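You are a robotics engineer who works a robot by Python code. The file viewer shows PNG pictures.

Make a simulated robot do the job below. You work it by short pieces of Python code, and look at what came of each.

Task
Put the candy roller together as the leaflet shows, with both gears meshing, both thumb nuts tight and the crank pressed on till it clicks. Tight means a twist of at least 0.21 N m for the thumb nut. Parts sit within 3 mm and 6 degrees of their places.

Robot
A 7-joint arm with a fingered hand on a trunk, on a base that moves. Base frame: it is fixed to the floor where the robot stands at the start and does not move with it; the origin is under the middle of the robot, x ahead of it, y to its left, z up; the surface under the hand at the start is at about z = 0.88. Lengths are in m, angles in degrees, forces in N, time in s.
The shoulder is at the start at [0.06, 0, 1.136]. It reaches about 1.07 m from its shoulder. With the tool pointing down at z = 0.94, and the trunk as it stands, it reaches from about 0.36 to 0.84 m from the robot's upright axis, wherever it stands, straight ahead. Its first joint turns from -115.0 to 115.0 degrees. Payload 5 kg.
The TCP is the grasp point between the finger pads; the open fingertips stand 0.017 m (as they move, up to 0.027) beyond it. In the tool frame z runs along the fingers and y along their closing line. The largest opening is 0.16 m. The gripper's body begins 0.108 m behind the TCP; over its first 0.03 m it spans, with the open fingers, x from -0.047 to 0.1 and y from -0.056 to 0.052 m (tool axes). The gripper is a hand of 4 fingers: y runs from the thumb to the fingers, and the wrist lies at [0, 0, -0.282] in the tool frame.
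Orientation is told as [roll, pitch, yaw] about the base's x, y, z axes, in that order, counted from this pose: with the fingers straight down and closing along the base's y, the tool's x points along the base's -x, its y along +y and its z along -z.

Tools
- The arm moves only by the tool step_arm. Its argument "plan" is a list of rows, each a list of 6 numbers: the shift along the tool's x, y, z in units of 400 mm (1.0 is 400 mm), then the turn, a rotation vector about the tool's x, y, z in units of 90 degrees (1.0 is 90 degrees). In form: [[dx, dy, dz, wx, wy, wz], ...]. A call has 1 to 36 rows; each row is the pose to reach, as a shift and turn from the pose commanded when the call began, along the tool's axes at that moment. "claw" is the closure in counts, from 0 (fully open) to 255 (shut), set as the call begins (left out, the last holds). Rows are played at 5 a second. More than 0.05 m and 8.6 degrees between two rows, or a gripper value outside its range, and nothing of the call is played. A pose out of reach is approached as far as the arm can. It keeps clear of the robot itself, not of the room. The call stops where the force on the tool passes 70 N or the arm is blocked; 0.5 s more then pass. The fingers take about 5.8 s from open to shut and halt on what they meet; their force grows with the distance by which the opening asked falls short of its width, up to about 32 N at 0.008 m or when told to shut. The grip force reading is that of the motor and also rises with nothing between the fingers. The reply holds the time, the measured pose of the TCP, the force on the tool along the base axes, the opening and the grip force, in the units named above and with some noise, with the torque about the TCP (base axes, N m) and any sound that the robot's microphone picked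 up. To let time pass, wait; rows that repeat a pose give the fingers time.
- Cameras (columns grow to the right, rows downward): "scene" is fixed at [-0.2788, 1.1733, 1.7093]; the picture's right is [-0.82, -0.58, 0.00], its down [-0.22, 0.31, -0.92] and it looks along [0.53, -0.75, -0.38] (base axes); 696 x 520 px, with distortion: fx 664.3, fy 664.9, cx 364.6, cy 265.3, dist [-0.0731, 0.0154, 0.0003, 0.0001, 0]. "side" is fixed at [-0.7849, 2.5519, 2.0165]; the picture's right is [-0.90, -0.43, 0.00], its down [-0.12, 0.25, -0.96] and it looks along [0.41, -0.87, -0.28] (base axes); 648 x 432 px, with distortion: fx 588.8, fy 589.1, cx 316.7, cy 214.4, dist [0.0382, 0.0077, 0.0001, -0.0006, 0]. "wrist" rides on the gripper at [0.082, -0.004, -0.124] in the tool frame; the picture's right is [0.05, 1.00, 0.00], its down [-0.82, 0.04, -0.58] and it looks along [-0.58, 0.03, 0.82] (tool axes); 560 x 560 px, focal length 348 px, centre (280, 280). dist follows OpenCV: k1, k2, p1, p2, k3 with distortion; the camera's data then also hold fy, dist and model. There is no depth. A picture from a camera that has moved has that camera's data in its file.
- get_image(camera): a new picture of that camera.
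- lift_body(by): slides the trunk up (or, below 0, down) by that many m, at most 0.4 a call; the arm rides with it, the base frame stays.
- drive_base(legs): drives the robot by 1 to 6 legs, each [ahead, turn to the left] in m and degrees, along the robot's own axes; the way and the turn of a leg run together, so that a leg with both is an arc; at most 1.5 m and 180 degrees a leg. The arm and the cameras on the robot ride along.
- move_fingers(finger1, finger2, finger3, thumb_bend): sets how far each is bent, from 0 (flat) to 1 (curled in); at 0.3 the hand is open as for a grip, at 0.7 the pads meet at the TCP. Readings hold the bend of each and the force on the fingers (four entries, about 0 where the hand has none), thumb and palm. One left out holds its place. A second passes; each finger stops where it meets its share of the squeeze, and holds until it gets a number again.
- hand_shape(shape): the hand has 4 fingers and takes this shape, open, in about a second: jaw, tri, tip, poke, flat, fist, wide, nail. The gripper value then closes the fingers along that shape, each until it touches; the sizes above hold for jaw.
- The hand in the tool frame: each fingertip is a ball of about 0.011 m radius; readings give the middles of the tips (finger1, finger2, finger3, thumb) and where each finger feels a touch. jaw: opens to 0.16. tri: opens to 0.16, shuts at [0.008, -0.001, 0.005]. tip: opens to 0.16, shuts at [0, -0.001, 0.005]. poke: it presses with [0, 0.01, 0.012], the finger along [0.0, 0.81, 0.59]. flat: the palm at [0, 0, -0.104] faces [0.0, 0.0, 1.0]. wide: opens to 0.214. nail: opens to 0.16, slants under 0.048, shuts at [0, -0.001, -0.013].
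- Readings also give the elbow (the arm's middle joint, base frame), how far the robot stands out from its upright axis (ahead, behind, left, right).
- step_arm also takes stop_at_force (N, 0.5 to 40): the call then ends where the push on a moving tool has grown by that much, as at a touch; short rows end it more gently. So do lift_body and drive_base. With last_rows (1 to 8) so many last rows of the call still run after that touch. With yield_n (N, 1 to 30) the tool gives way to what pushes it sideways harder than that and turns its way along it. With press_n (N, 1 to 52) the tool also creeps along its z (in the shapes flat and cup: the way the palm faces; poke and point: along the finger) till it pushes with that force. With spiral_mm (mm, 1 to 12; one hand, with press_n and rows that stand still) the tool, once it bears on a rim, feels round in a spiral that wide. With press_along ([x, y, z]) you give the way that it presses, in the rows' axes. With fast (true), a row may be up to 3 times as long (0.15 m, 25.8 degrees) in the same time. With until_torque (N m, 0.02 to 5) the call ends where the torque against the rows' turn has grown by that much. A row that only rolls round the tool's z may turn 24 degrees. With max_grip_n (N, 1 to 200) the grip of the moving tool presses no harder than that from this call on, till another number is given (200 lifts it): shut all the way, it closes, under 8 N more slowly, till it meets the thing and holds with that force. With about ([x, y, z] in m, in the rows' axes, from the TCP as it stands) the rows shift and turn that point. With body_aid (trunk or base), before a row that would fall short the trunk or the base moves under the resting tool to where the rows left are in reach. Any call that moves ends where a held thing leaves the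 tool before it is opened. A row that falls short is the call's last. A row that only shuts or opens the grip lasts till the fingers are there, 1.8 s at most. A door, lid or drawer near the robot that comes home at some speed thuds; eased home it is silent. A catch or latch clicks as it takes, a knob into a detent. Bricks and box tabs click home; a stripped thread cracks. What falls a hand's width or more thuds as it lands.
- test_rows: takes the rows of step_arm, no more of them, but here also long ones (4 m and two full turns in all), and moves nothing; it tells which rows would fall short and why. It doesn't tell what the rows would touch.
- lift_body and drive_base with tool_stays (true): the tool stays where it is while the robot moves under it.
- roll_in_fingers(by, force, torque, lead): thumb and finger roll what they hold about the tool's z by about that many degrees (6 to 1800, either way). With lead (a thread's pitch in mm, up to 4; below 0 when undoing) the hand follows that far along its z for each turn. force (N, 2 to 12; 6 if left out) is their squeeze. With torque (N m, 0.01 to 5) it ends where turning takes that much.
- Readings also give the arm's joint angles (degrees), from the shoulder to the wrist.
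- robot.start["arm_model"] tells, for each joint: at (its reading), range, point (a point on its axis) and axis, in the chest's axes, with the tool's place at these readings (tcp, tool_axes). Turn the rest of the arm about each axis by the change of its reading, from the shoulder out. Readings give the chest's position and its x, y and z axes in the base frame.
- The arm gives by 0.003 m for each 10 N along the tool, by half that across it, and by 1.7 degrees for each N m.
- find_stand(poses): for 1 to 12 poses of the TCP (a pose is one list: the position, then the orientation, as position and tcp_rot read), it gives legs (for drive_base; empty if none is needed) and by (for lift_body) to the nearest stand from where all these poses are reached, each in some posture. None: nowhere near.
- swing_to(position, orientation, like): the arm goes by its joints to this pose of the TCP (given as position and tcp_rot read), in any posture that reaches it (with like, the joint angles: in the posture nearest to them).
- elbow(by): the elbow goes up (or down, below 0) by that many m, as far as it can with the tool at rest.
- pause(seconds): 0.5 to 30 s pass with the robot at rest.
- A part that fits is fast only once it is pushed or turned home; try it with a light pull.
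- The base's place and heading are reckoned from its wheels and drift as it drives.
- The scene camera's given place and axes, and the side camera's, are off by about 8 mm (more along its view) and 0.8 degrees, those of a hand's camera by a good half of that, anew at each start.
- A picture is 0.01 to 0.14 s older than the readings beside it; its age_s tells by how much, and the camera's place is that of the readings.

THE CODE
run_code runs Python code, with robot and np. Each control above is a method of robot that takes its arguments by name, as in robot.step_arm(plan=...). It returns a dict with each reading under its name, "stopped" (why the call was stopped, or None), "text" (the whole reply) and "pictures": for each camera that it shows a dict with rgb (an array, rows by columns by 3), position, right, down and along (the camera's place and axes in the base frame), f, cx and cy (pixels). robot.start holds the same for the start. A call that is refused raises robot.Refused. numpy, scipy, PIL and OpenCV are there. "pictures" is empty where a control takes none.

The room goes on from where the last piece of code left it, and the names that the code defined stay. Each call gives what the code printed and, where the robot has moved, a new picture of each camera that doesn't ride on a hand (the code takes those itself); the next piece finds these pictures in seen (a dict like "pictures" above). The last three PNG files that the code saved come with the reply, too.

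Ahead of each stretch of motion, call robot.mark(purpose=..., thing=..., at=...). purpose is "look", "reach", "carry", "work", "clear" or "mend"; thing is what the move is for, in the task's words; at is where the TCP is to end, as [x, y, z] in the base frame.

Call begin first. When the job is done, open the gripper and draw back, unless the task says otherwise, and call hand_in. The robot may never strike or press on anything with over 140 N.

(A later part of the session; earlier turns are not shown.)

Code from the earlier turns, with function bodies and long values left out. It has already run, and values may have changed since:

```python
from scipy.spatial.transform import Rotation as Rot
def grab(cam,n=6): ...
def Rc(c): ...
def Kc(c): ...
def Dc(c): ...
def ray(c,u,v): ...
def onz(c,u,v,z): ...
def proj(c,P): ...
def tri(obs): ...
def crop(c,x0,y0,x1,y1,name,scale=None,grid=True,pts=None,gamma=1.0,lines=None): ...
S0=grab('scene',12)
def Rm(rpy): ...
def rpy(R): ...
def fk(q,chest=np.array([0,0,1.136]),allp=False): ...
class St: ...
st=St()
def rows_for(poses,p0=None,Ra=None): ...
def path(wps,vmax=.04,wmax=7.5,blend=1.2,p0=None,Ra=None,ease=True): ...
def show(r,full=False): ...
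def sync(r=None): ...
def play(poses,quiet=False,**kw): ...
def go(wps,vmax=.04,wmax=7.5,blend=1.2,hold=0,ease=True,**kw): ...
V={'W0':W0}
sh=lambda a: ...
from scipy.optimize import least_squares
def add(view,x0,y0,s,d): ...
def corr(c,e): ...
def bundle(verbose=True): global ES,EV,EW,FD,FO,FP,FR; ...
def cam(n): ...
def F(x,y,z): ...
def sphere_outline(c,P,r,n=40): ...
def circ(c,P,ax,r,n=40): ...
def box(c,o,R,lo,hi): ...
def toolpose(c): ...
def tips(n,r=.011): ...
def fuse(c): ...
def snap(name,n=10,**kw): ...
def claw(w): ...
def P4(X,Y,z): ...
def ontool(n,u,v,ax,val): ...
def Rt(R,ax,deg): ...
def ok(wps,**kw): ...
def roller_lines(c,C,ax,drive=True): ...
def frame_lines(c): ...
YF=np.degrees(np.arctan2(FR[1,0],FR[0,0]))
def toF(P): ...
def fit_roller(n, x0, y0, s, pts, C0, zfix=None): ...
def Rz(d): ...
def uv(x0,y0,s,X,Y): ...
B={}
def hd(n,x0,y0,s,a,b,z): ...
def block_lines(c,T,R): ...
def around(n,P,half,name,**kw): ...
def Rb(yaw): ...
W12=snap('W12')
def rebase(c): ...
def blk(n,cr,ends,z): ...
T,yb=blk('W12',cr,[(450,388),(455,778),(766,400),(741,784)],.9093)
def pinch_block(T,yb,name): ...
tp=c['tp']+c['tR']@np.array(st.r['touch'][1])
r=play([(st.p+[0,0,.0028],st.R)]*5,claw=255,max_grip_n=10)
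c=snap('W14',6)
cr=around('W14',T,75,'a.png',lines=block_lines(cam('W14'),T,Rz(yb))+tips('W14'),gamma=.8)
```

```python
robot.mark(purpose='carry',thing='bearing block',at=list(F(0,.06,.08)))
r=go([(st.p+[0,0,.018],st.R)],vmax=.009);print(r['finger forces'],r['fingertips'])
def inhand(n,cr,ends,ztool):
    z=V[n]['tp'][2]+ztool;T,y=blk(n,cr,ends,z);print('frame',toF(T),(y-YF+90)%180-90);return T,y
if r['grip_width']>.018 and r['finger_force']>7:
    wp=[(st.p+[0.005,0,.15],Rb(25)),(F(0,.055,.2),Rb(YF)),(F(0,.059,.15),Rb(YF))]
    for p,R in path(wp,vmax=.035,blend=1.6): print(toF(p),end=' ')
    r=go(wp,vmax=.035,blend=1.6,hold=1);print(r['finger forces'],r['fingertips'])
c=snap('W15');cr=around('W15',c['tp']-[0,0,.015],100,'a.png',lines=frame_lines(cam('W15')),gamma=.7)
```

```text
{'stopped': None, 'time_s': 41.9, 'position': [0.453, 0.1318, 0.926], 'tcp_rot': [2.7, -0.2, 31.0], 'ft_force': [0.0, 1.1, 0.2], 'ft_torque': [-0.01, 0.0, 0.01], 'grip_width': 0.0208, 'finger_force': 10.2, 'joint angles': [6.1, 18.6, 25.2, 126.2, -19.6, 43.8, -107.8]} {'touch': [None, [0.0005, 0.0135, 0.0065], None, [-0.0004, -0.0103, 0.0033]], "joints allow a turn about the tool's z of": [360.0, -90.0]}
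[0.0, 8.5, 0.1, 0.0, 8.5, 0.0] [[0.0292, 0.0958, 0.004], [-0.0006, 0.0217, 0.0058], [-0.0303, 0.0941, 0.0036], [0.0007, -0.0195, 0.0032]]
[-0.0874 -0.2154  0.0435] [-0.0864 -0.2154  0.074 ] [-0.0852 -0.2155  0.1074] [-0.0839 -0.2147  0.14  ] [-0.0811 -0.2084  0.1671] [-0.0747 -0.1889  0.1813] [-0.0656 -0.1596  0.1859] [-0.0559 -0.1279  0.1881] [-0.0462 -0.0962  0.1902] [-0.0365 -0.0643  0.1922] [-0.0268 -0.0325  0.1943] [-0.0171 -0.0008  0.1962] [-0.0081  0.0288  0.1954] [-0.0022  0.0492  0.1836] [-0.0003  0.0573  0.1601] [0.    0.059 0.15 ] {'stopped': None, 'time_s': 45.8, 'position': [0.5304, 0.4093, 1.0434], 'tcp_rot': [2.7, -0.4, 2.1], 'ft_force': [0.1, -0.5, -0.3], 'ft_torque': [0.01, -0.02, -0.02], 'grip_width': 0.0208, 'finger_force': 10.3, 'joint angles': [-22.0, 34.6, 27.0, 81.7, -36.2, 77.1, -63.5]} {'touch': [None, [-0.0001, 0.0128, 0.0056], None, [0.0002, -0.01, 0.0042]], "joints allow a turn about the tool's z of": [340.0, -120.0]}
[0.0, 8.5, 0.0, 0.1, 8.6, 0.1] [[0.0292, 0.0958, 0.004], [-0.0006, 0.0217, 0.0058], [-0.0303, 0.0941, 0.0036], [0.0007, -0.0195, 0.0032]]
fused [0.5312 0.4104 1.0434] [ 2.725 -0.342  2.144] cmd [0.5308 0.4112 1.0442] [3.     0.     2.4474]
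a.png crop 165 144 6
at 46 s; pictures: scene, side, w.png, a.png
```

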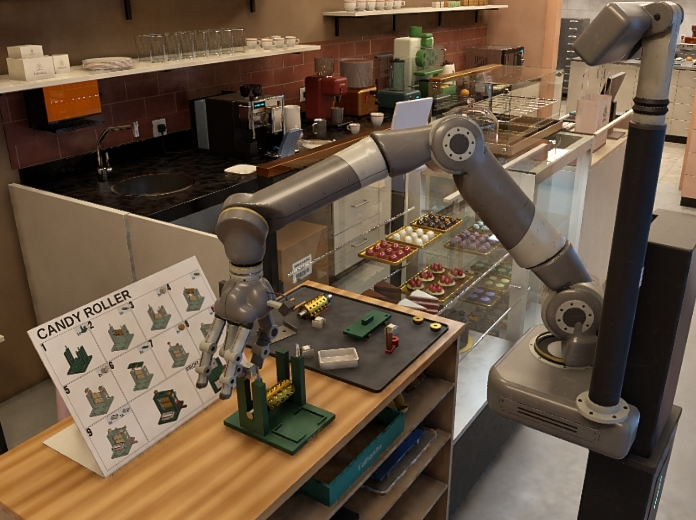

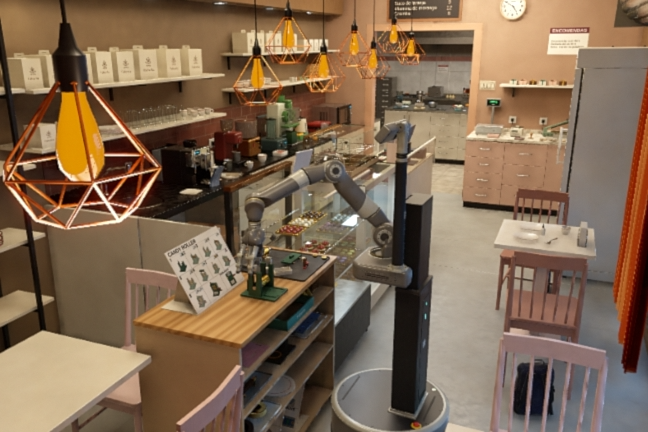

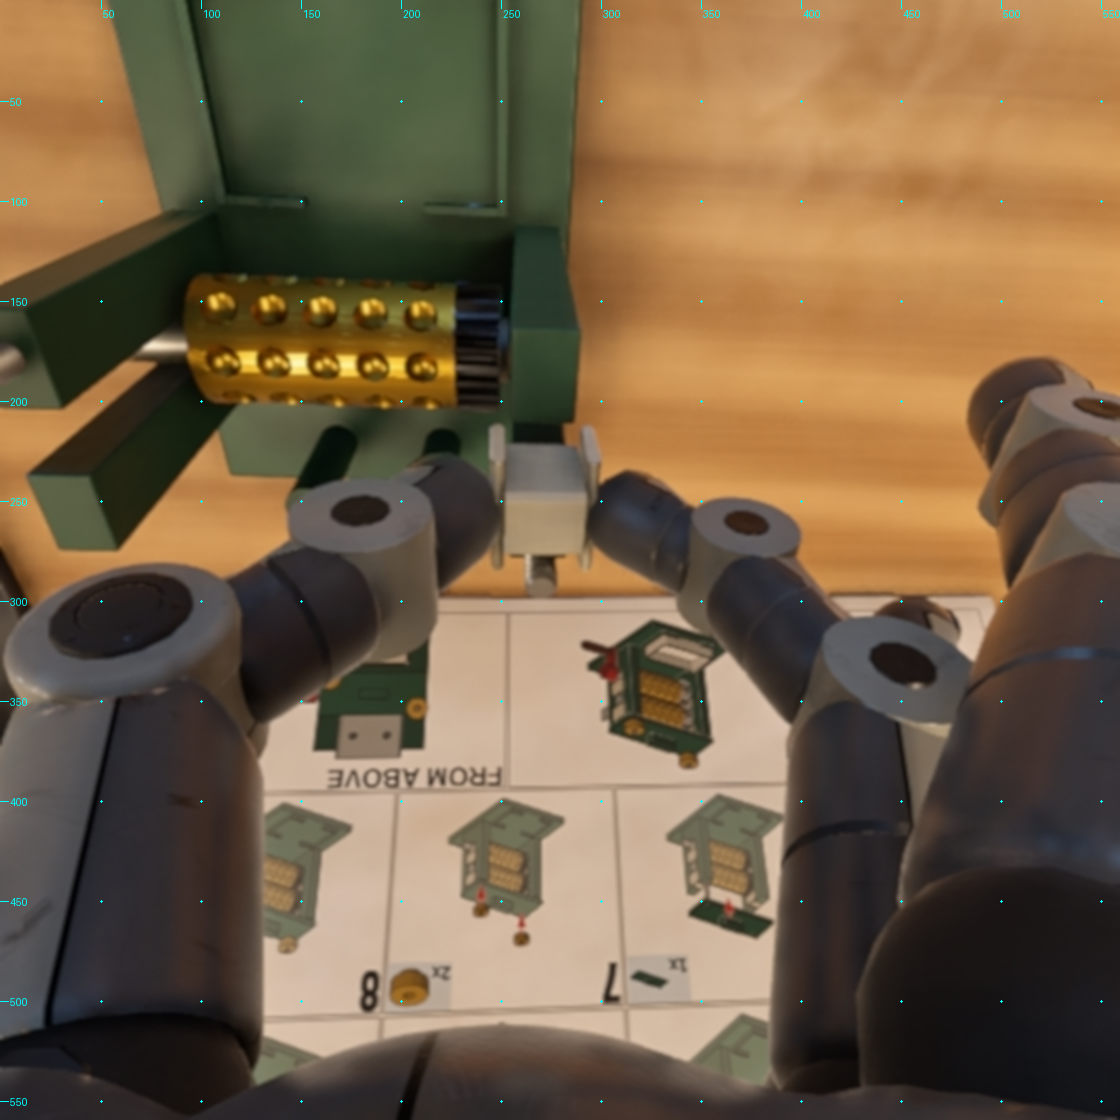

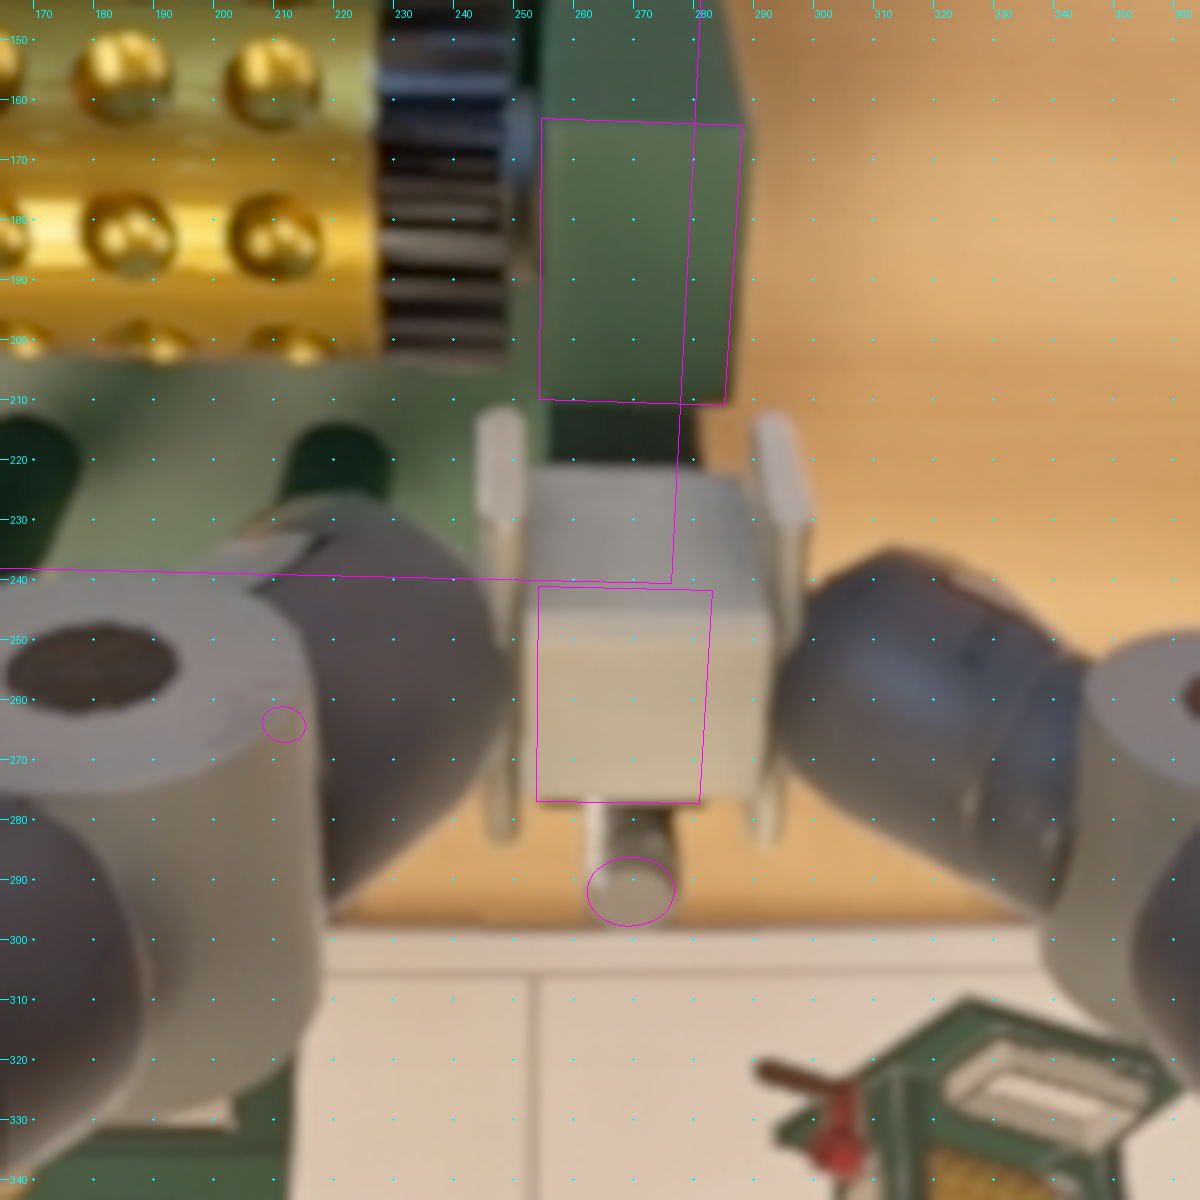

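```python
e13=[(474,295),(466,412),(473,750),(748,303),(762,420),(740,752)]
BM=np.array([Rz(yb).T@(onz(cam('W13'),*uv(163,161,6,X,Y),T[2]+z)-T) for (X,Y),z in zip(e13,[-.021,-.0035,-.0035]*2)]);print(BM)
BM=np.array([[-.0141,-.0102,-.0205],[-.0141,-.0102,-.0035],[.0146,-.0102,-.0035],[-.0141,.0102,-.0205],[-.0141,.0102,-.0035],[.0146,.0102,-.0035]])
def pnp(n,cr,px,M,P0,Rp,sz=.0015,sr=(3,3,5)):
    c=cam(n);U=np.array([uv(*cr,X,Y) for X,Y in px]);M=np.array(M)
    def f(x):
        R=Rp@Rot.from_rotvec(x[3:],degrees=True).as_matrix()
        return np.r_[((proj(c,P0+x[:3]/1000+M@R.T)-U)/.5).ravel(),x[2]/1000/sz,x[3:]/np.array(sr)]
    s=least_squares(f,np.zeros(6),diff_step=None,jac='3-point');x=s.x;P=P0+x[:3]/1000;R=Rp@Rot.from_rotvec(x[3:],degrees=True).as_matrix()
    print('pnp rms',round(float(np.sqrt(np.mean(s.fun[:-4]**2))*.5),2),'d',x[:3].round(1),'rot',x[3:].round(1),'frame',toF(P),'tool',V[n]['tR'].T@(P-V[n]['tp']));return P,R
pnp('W13',(163,161,6),e13,BM,T,Rz(yb))
pnp('W14',(190,187,8),[(474,197),(473,352),(472,794),(832,203),(864,362),(826,797)],BM,T,Rz(yb))
Pb,Rbk=pnp('W15',cr,[(502,407),(500,520),(502,847),(773,412),(795,527),(766,850)],BM,V['W15']['tp']+[0,0,.0003],FR)
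```

```text
[[-0.0142 -0.0101 -0.021 ]
 [-0.0135 -0.0101 -0.0035]
 [ 0.0154 -0.0099 -0.0035]
 [-0.0142  0.0105 -0.021 ]
 [-0.0135  0.0103 -0.0035]
 [ 0.0153  0.0107 -0.0035]]
pnp rms 0.37 d [-0.6 -0.2  2. ] rot [0.2 1.7 0.4] frame [-0.0882 -0.2158  0.0171] tool [ 0.0014 -0.0008 -0.0028]
pnp rms 0.35 d [-1.7  2.3  1.5] rot [-1.   2.   0.2] frame [-0.0892 -0.2132  0.0166] tool [ 0.0004  0.0026 -0.0016]
pnp rms 0.13 d [-0.1  2.3  0.4] rot [-0.9  1.8  0.1] frame [0.0003 0.0604 0.1498] tool [-0.      0.0023 -0.0005]
at 46 s; pictures: none, as the robot has not moved
```

```python
BM=np.array([[-.0144,-.0103,-.0222],[-.0144,-.0103,-.0035],[.0144,-.0103,-.0035],[-.0144,.0103,-.0222],[-.0144,.0103,-.0035],[.0144,.0103,-.0035]])
Pb,Rbk=pnp('W15',cr,[(502,407),(500,520),(502,847),(773,412),(795,527),(766,850)],BM,V['W15']['tp']+[0,0,.0005],FR,sz=.0005)
def carry_to(c,Pobj,Robj,Pt,Rtg):
    dR=Rtg@Robj.T; return Pt+dR@(c['tp']-Pobj),dR@c['tR']
rebase(V['W15'])
a=carry_to(V['W15'],Pb,Rbk,F(0,.0604,.146),FR);b=carry_to(V['W15'],Pb,Rbk,F(0,.0604,.082),FR)
print(toF(a[0]),rpy(a[1]))
r=go([a,b],vmax=.005,blend=0,stop_at_force=3);print(toF(r['position']),r['finger forces'])
c=snap('W16',6);cr=around('W16',c['tp']-[0,0,.015],100,'a.png',lines=frame_lines(cam('W16')),gamma=.7)
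```

```text
pnp rms 0.38 d [ 0.8  2.4 -0.6] rot [-0.7  0.4  0. ] frame [0.0012 0.0605 0.149 ] tool [-0.0008  0.0023  0.0002]
[-0.0009  0.0581  0.1461] [ 3.4466 -0.7574  2.1114]
{'stopped': "stopped in row 7: the force on the tool changed by as much as was asked; the commanded pose now lies on the row's line, as far along as the tool got", 'time_s': 47.7, 'position': [0.5304, 0.4104, 1.0206], 'tcp_rot': [3.4, -0.5, 2.1], 'ft_force': [2.4, 0.3, 0.2], 'ft_torque': [0.0, -0.01, -0.01], 'grip_width': 0.0208, 'finger_force': 10.5, 'joint angles': [-21.6, 35.4, 27.0, 84.1, -35.1, 72.6, -61.6]} {'touch': [None, [-0.0002, 0.0128, 0.0059], None, [-0.0003, -0.0099, 0.0046]], "joints allow a turn about the tool's z of": [340.0, -120.0], 'stopped in row 7': "the force on the tool changed by as much as was asked; the commanded pose now lies on the row's line, as far along as the tool got"}
[-0.0005  0.0582  0.1264] [0.0, 8.6, 0.0, 0.1, 8.4, 0.1]
fused [0.531  0.4106 1.02  ] [ 3.3695 -0.5467  2.0903] cmd [0.5304 0.4104 1.0206] [ 3.4 -0.5  2.1]
a.png crop 165 144 6
at 48 s; pictures: scene, side, w.png, a.png
```

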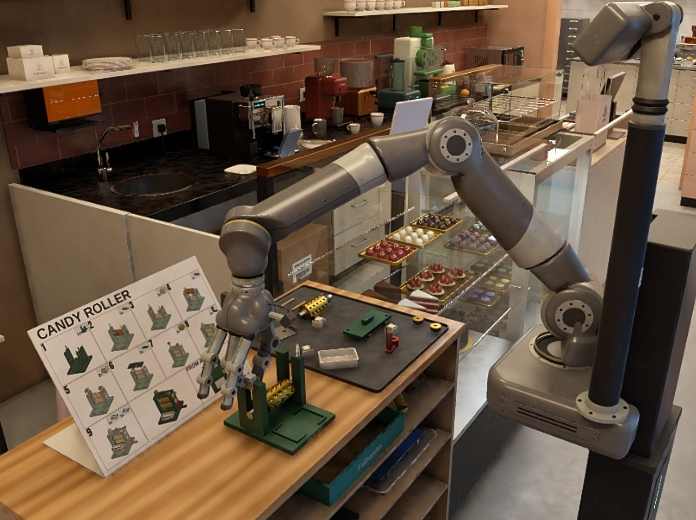

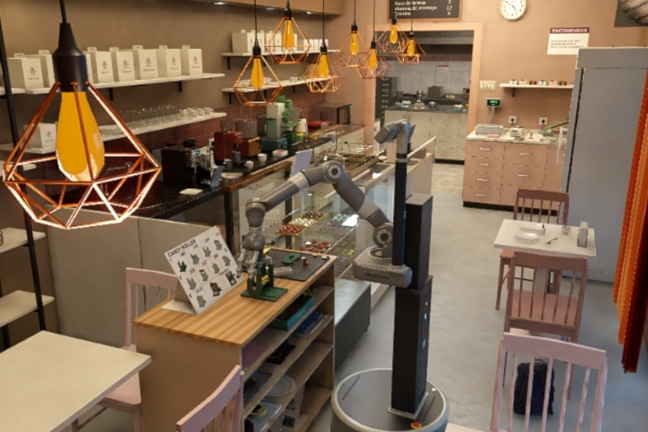

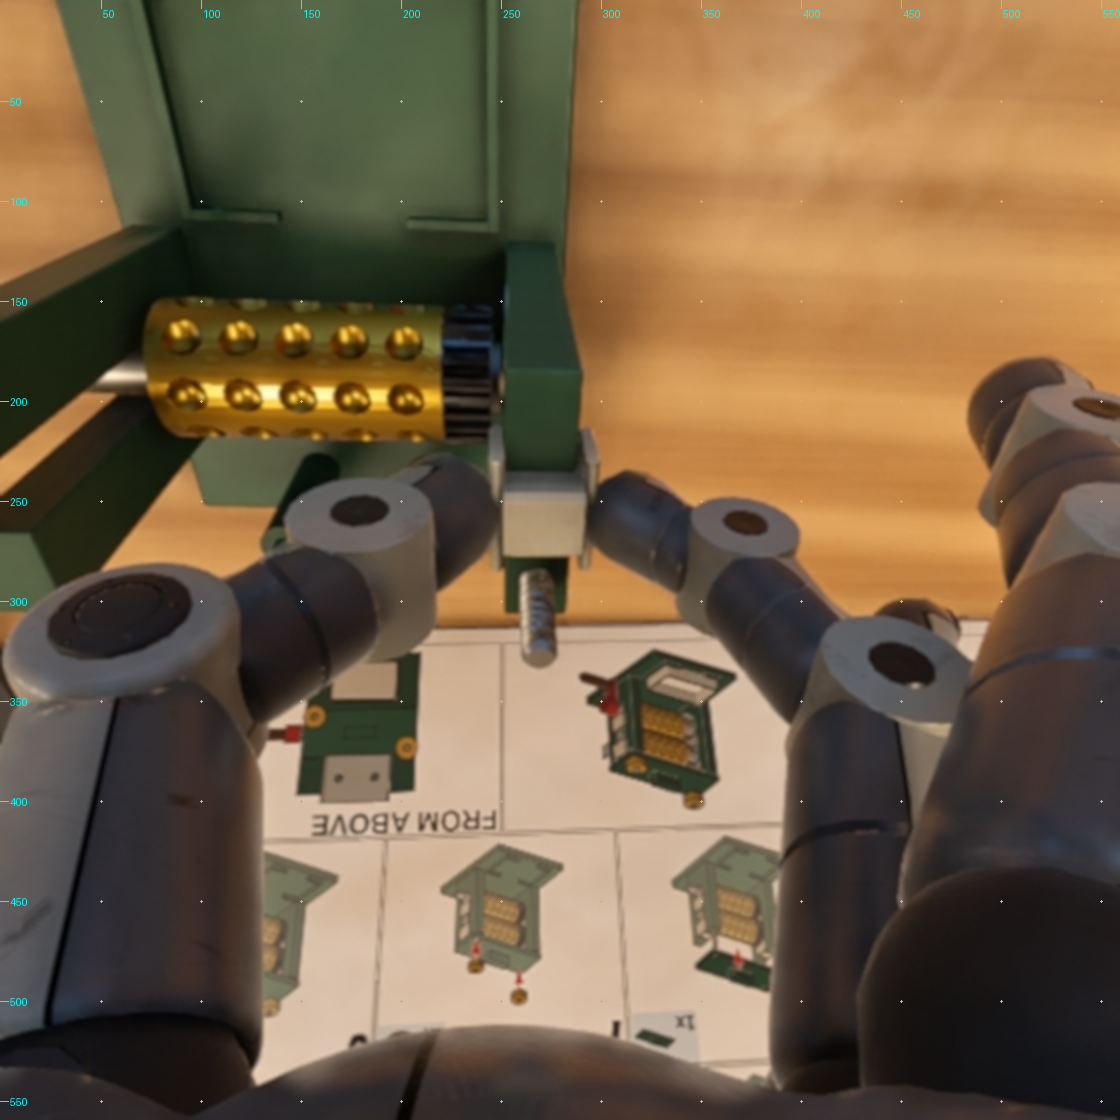

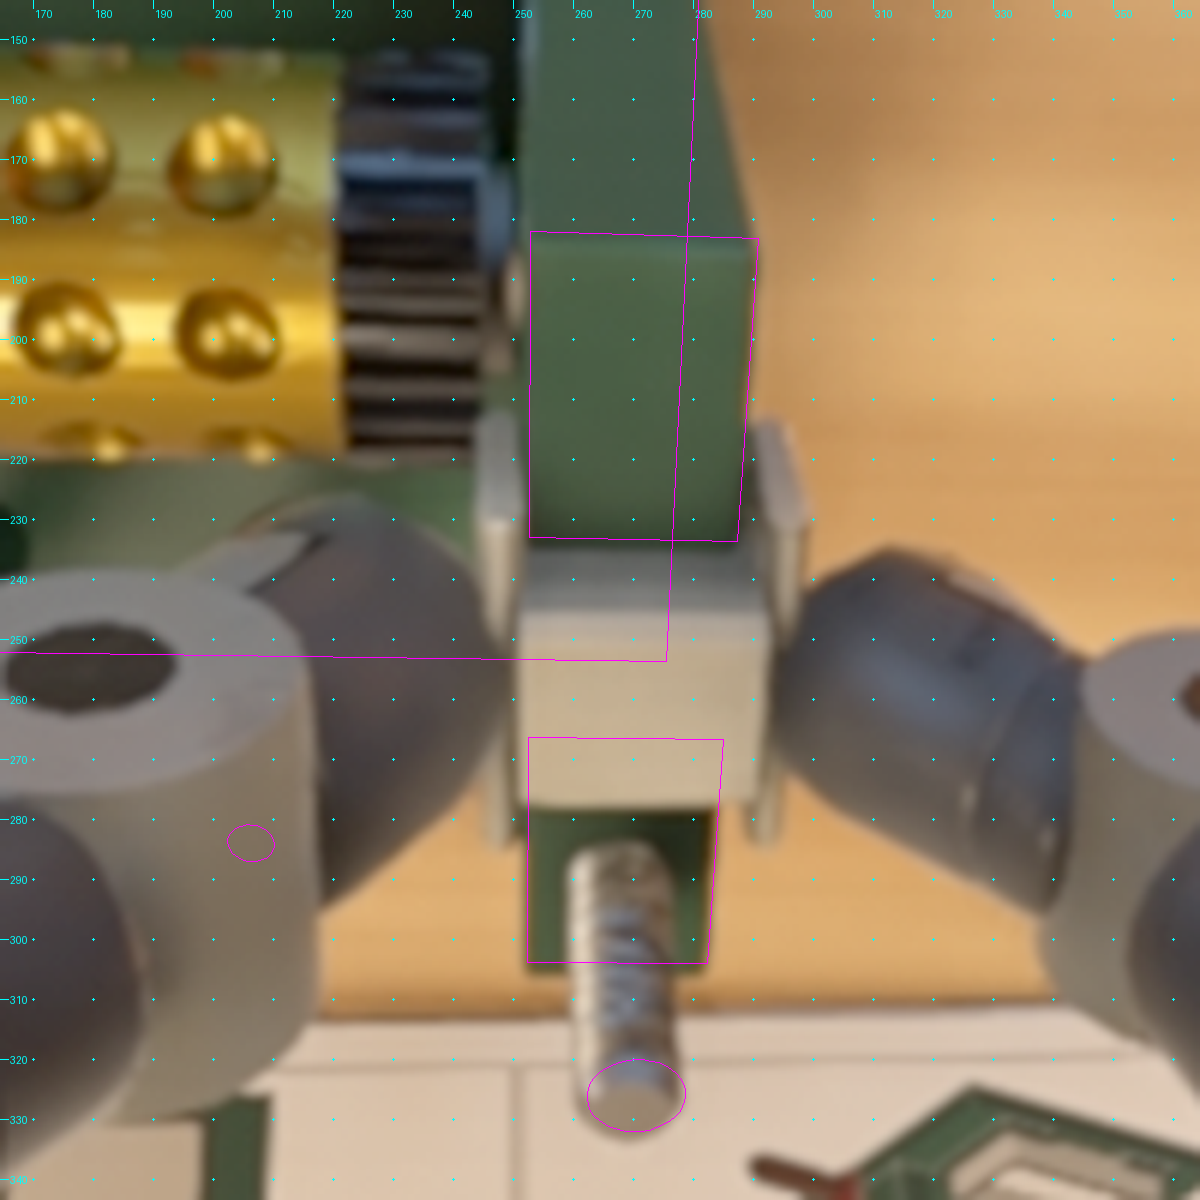

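```python
rebase(V['W16']);p=st.p+FR@np.array([.001,0,0])
r=go([(p-[0,0,.003],st.R),(np.r_[p[:2],FO[2]+.082],st.R)],vmax=.005,blend=0,stop_at_force=4);print(toF(r['position']),r['finger forces'])
c=snap('W17',6);cr=around('W17',c['tp']-[0,0,.0],100,'a.png',lines=frame_lines(cam('W17')),gamma=.7)
```

```text
{'stopped': None, 'time_s': 50.2, 'position': [0.5313, 0.4117, 0.9763], 'tcp_rot': [3.4, -0.5, 2.1], 'ft_force': [1.2, -1.2, 0.4], 'ft_torque': [-0.01, -0.01, -0.01], 'grip_width': 0.0208, 'finger_force': 9.7, 'joint angles': [-21.9, 38.3, 26.4, 86.1, -34.7, 66.9, -58.8]} {'touch': [None, [0.0, 0.0129, 0.006], None, [0.0003, -0.01, 0.0037]], "joints allow a turn about the tool's z of": [330.0, -120.0]}
[0.0005 0.0595 0.0821] [0.1, 8.2, 0.0, 0.1, 9.2, 0.0]
fused [0.5313 0.4121 0.9766] [ 3.4475 -0.508   2.083 ] cmd [0.532  0.4107 0.9762] [ 3.3695 -0.5467  2.0903]
a.png crop 166 162 6
at 50 s; pictures: scene, side, w.png, a.png
```

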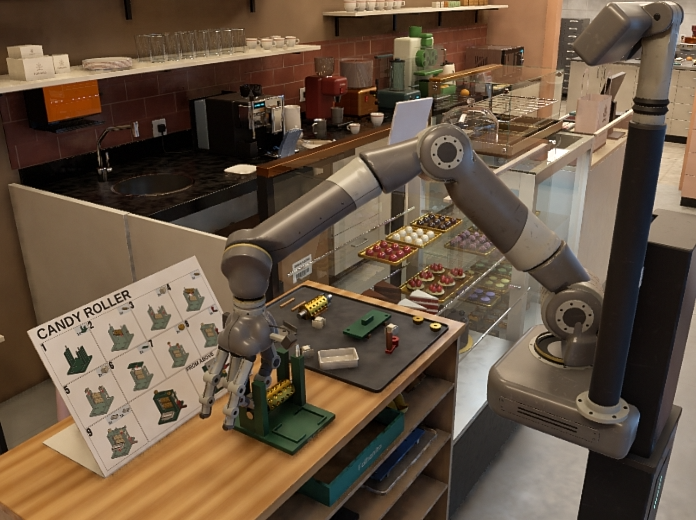

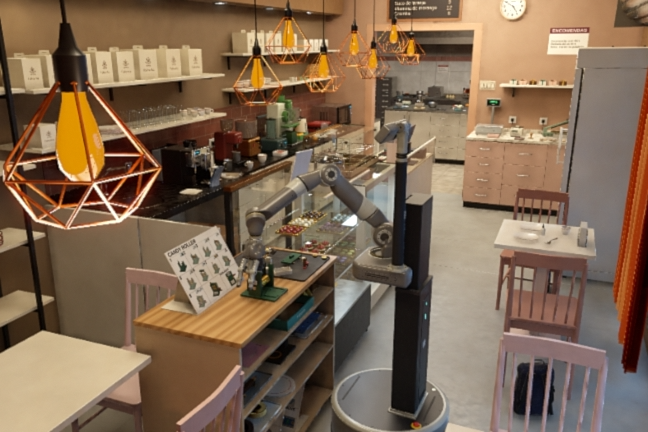

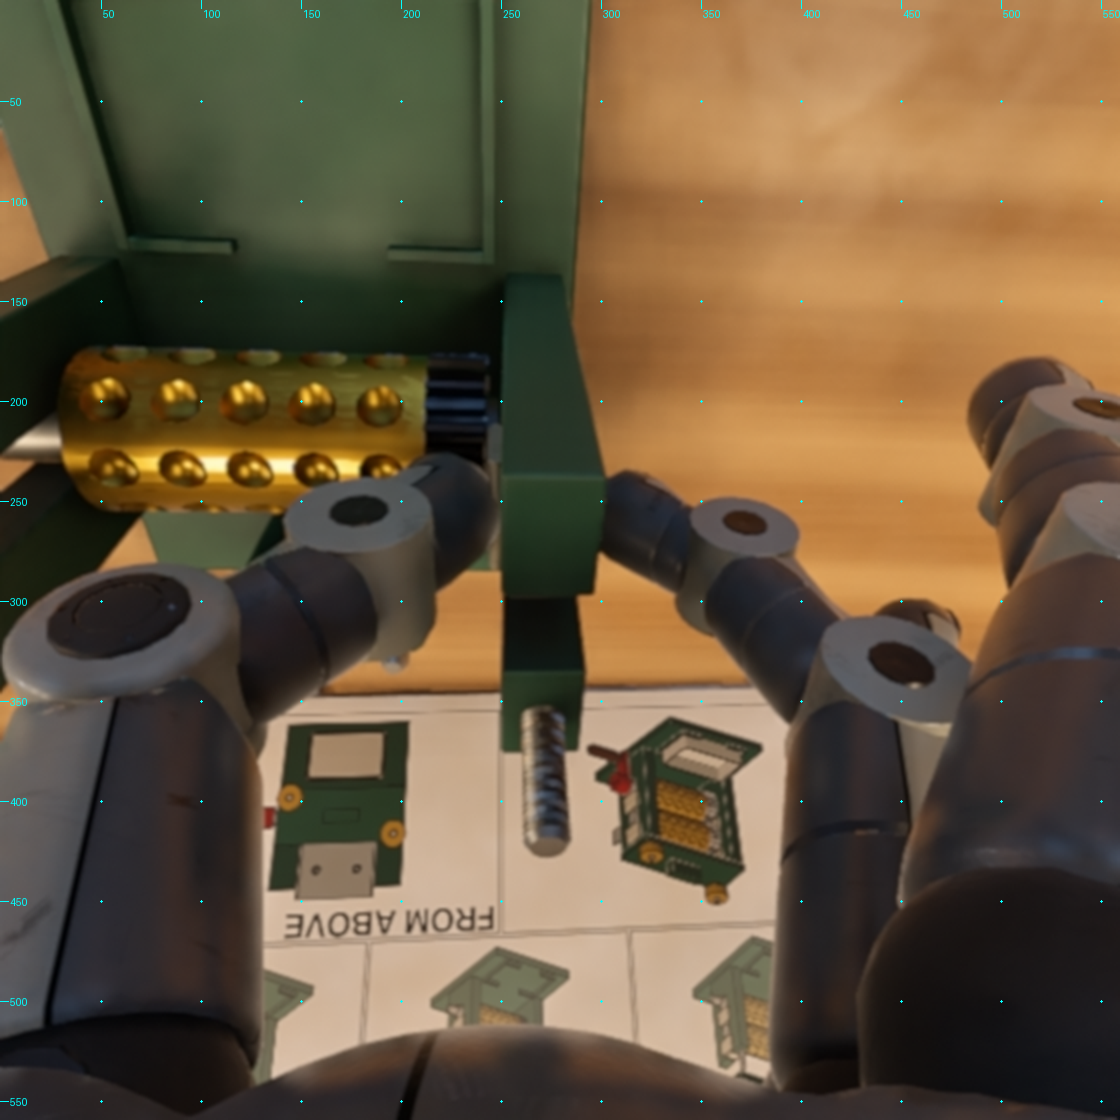

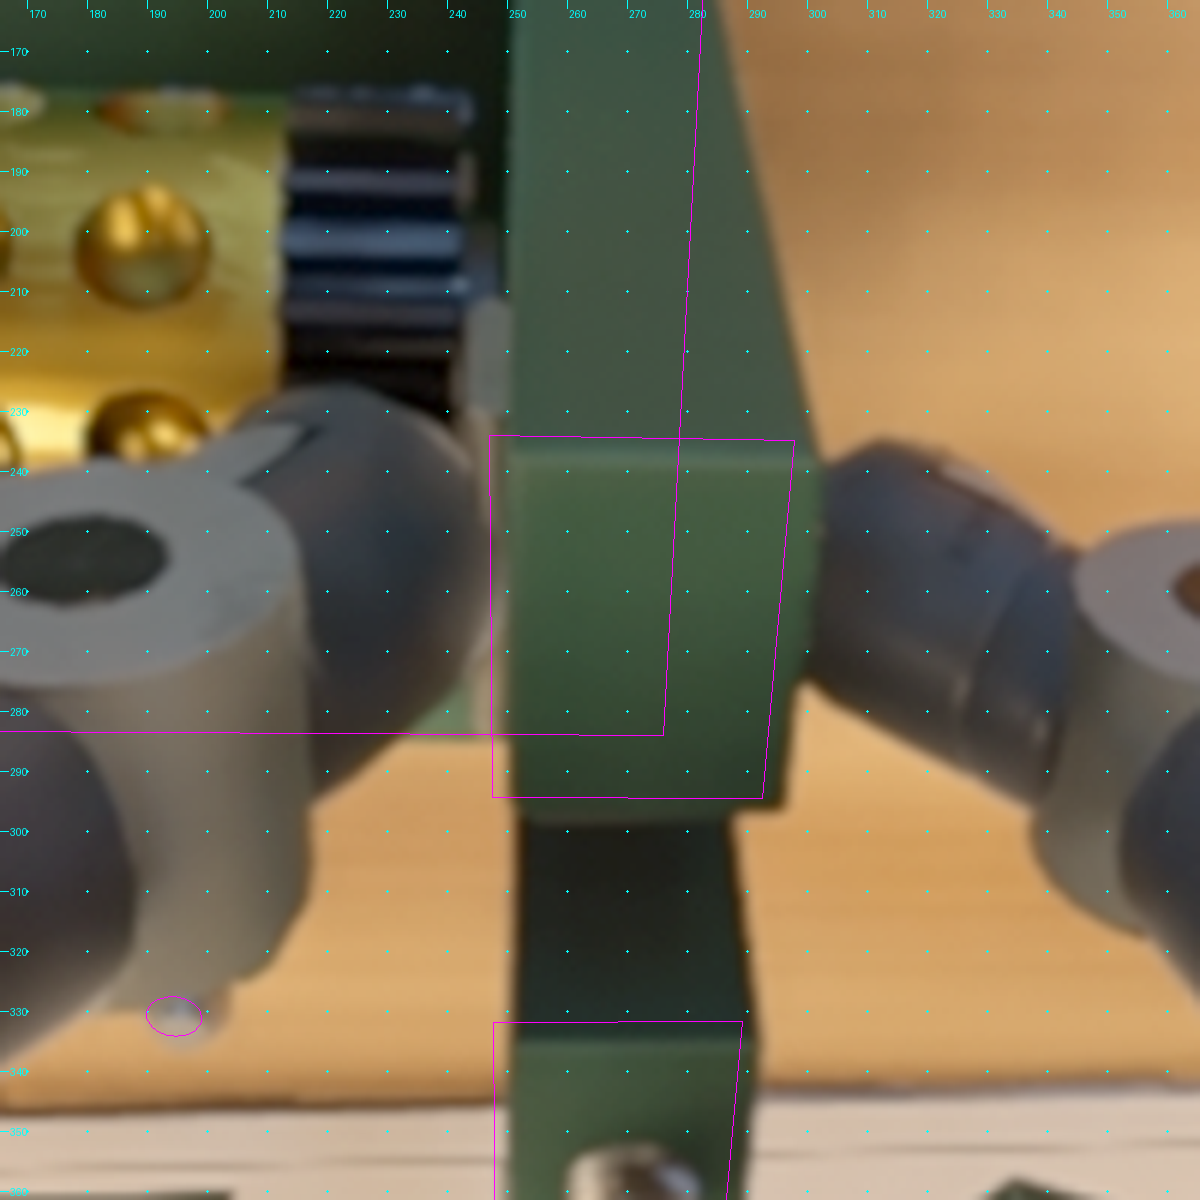

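```python
TR=[tri([(cam('W0'),*uv(70,60,4,*a)),(cam('W3'),*uv(90,275,7,*b))]) for a,b in[((1001,411),(521,375)),((1153,594),(820,152)),((1035,681),(1021,316)),((883,517),(724,517))]]
for t in TR: print(t)
robot.mark(purpose='clear',thing='bearing block',at=list(F(0,.059,.19)))
r=play([(st.p,st.R)],claw=claw(.031))
T=B['b3'][0].copy();T[2]=.9095
TB=-6.
r=go([(st.p+[0,0,.075],st.R)],vmax=.03)
c=snap('W18',6);cr=around('W18',F(0,.06,.07),75,'b.png',lines=block_lines(cam('W18'),F(0,.0604,.074),FR),gamma=.6)
robot.mark(purpose='reach',thing='bearing block',at=list(T))
wp=[(F(0,.055,.2),Rb(-5)),((.60,.22,1.09),Rb(-85)),((.635,.125,1.03),Rb(-114)),(T+[0,0,.04],Rb(-116.7))]
if ok(wp):
    r=go(wp,blend=1.6)
    c=snap('W19');cr=around('W19',T,75,'a.png',lines=block_lines(cam('W19'),T,Rz(-116.7)),gamma=.8)
```

```text
(array([0.5102, 0.0888, 0.9067]), [array([-0.2,  0.2]), array([-0.2, -0.1])])
(array([0.5701, 0.1501, 0.907 ]), [array([-0. ,  0.1]), array([-0.1, -0. ])])
(array([0.6068, 0.1133, 0.9067]), [array([-0.1,  0.2]), array([-0.2, -0.1])])
(array([0.5476, 0.0531, 0.9074]), [array([-0.1,  0.1]), array([-0.1, -0.1])])
{'stopped': None, 'time_s': 51.5, 'position': [0.5313, 0.4119, 0.9763], 'tcp_rot': [3.4, -0.5, 2.1], 'ft_force': [0.6, 1.7, 0.4], 'ft_torque': [0.0, -0.03, 0.03], 'grip_width': 0.0309, 'finger_force': 0.1, 'joint angles': [-21.9, 38.3, 26.4, 86.1, -34.7, 66.9, -58.7]} {'mean force': [-0.02, -0.17, 0.24], "joints allow a turn about the tool's z of": [330.0, -120.0]}
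{'stopped': None, 'time_s': 52.7, 'position': [0.5303, 0.4107, 1.0526], 'tcp_rot': [3.5, -0.7, 2.1], 'ft_force': [0.5, 0.0, 0.0], 'ft_torque': [0.0, -0.04, 0.0], 'grip_width': 0.0315, 'finger_force': 0.0, 'joint angles': [-21.6, 33.7, 27.1, 81.8, -35.5, 77.1, -64.0]} {"joints allow a turn about the tool's z of": [340.0, -120.0]}
fused [0.531  0.4104 1.0522] [ 3.4888 -0.6146  2.1083] cmd [0.532  0.4107 1.0512] [ 3.3695 -0.5467  2.0903]
b.png crop 190 110 8
every row is in reach
{'stopped': None, 'time_s': 57.2, 'position': [0.6402, 0.1209, 0.9495], 'tcp_rot': [5.7, 0.1, -116.7], 'ft_force': [-0.3, -0.3, -1.1], 'ft_torque': [0.01, 0.03, 0.02], 'grip_width': 0.0313, 'finger_force': 0.1, 'joint angles': [-13.8, 32.2, -0.3, 97.0, -19.2, 54.1, 29.3]} {"joints allow a turn about the tool's z of": [230.0, -220.0]}
fused [0.6395 0.1206 0.9492] [   5.8253    0.0903 -116.7838] cmd [0.6394 0.121  0.9495] [   6.     0.  -116.7]
a.png crop 185 145 8
at 57 s; pictures: scene, side, b.png, w.png, a.png
```

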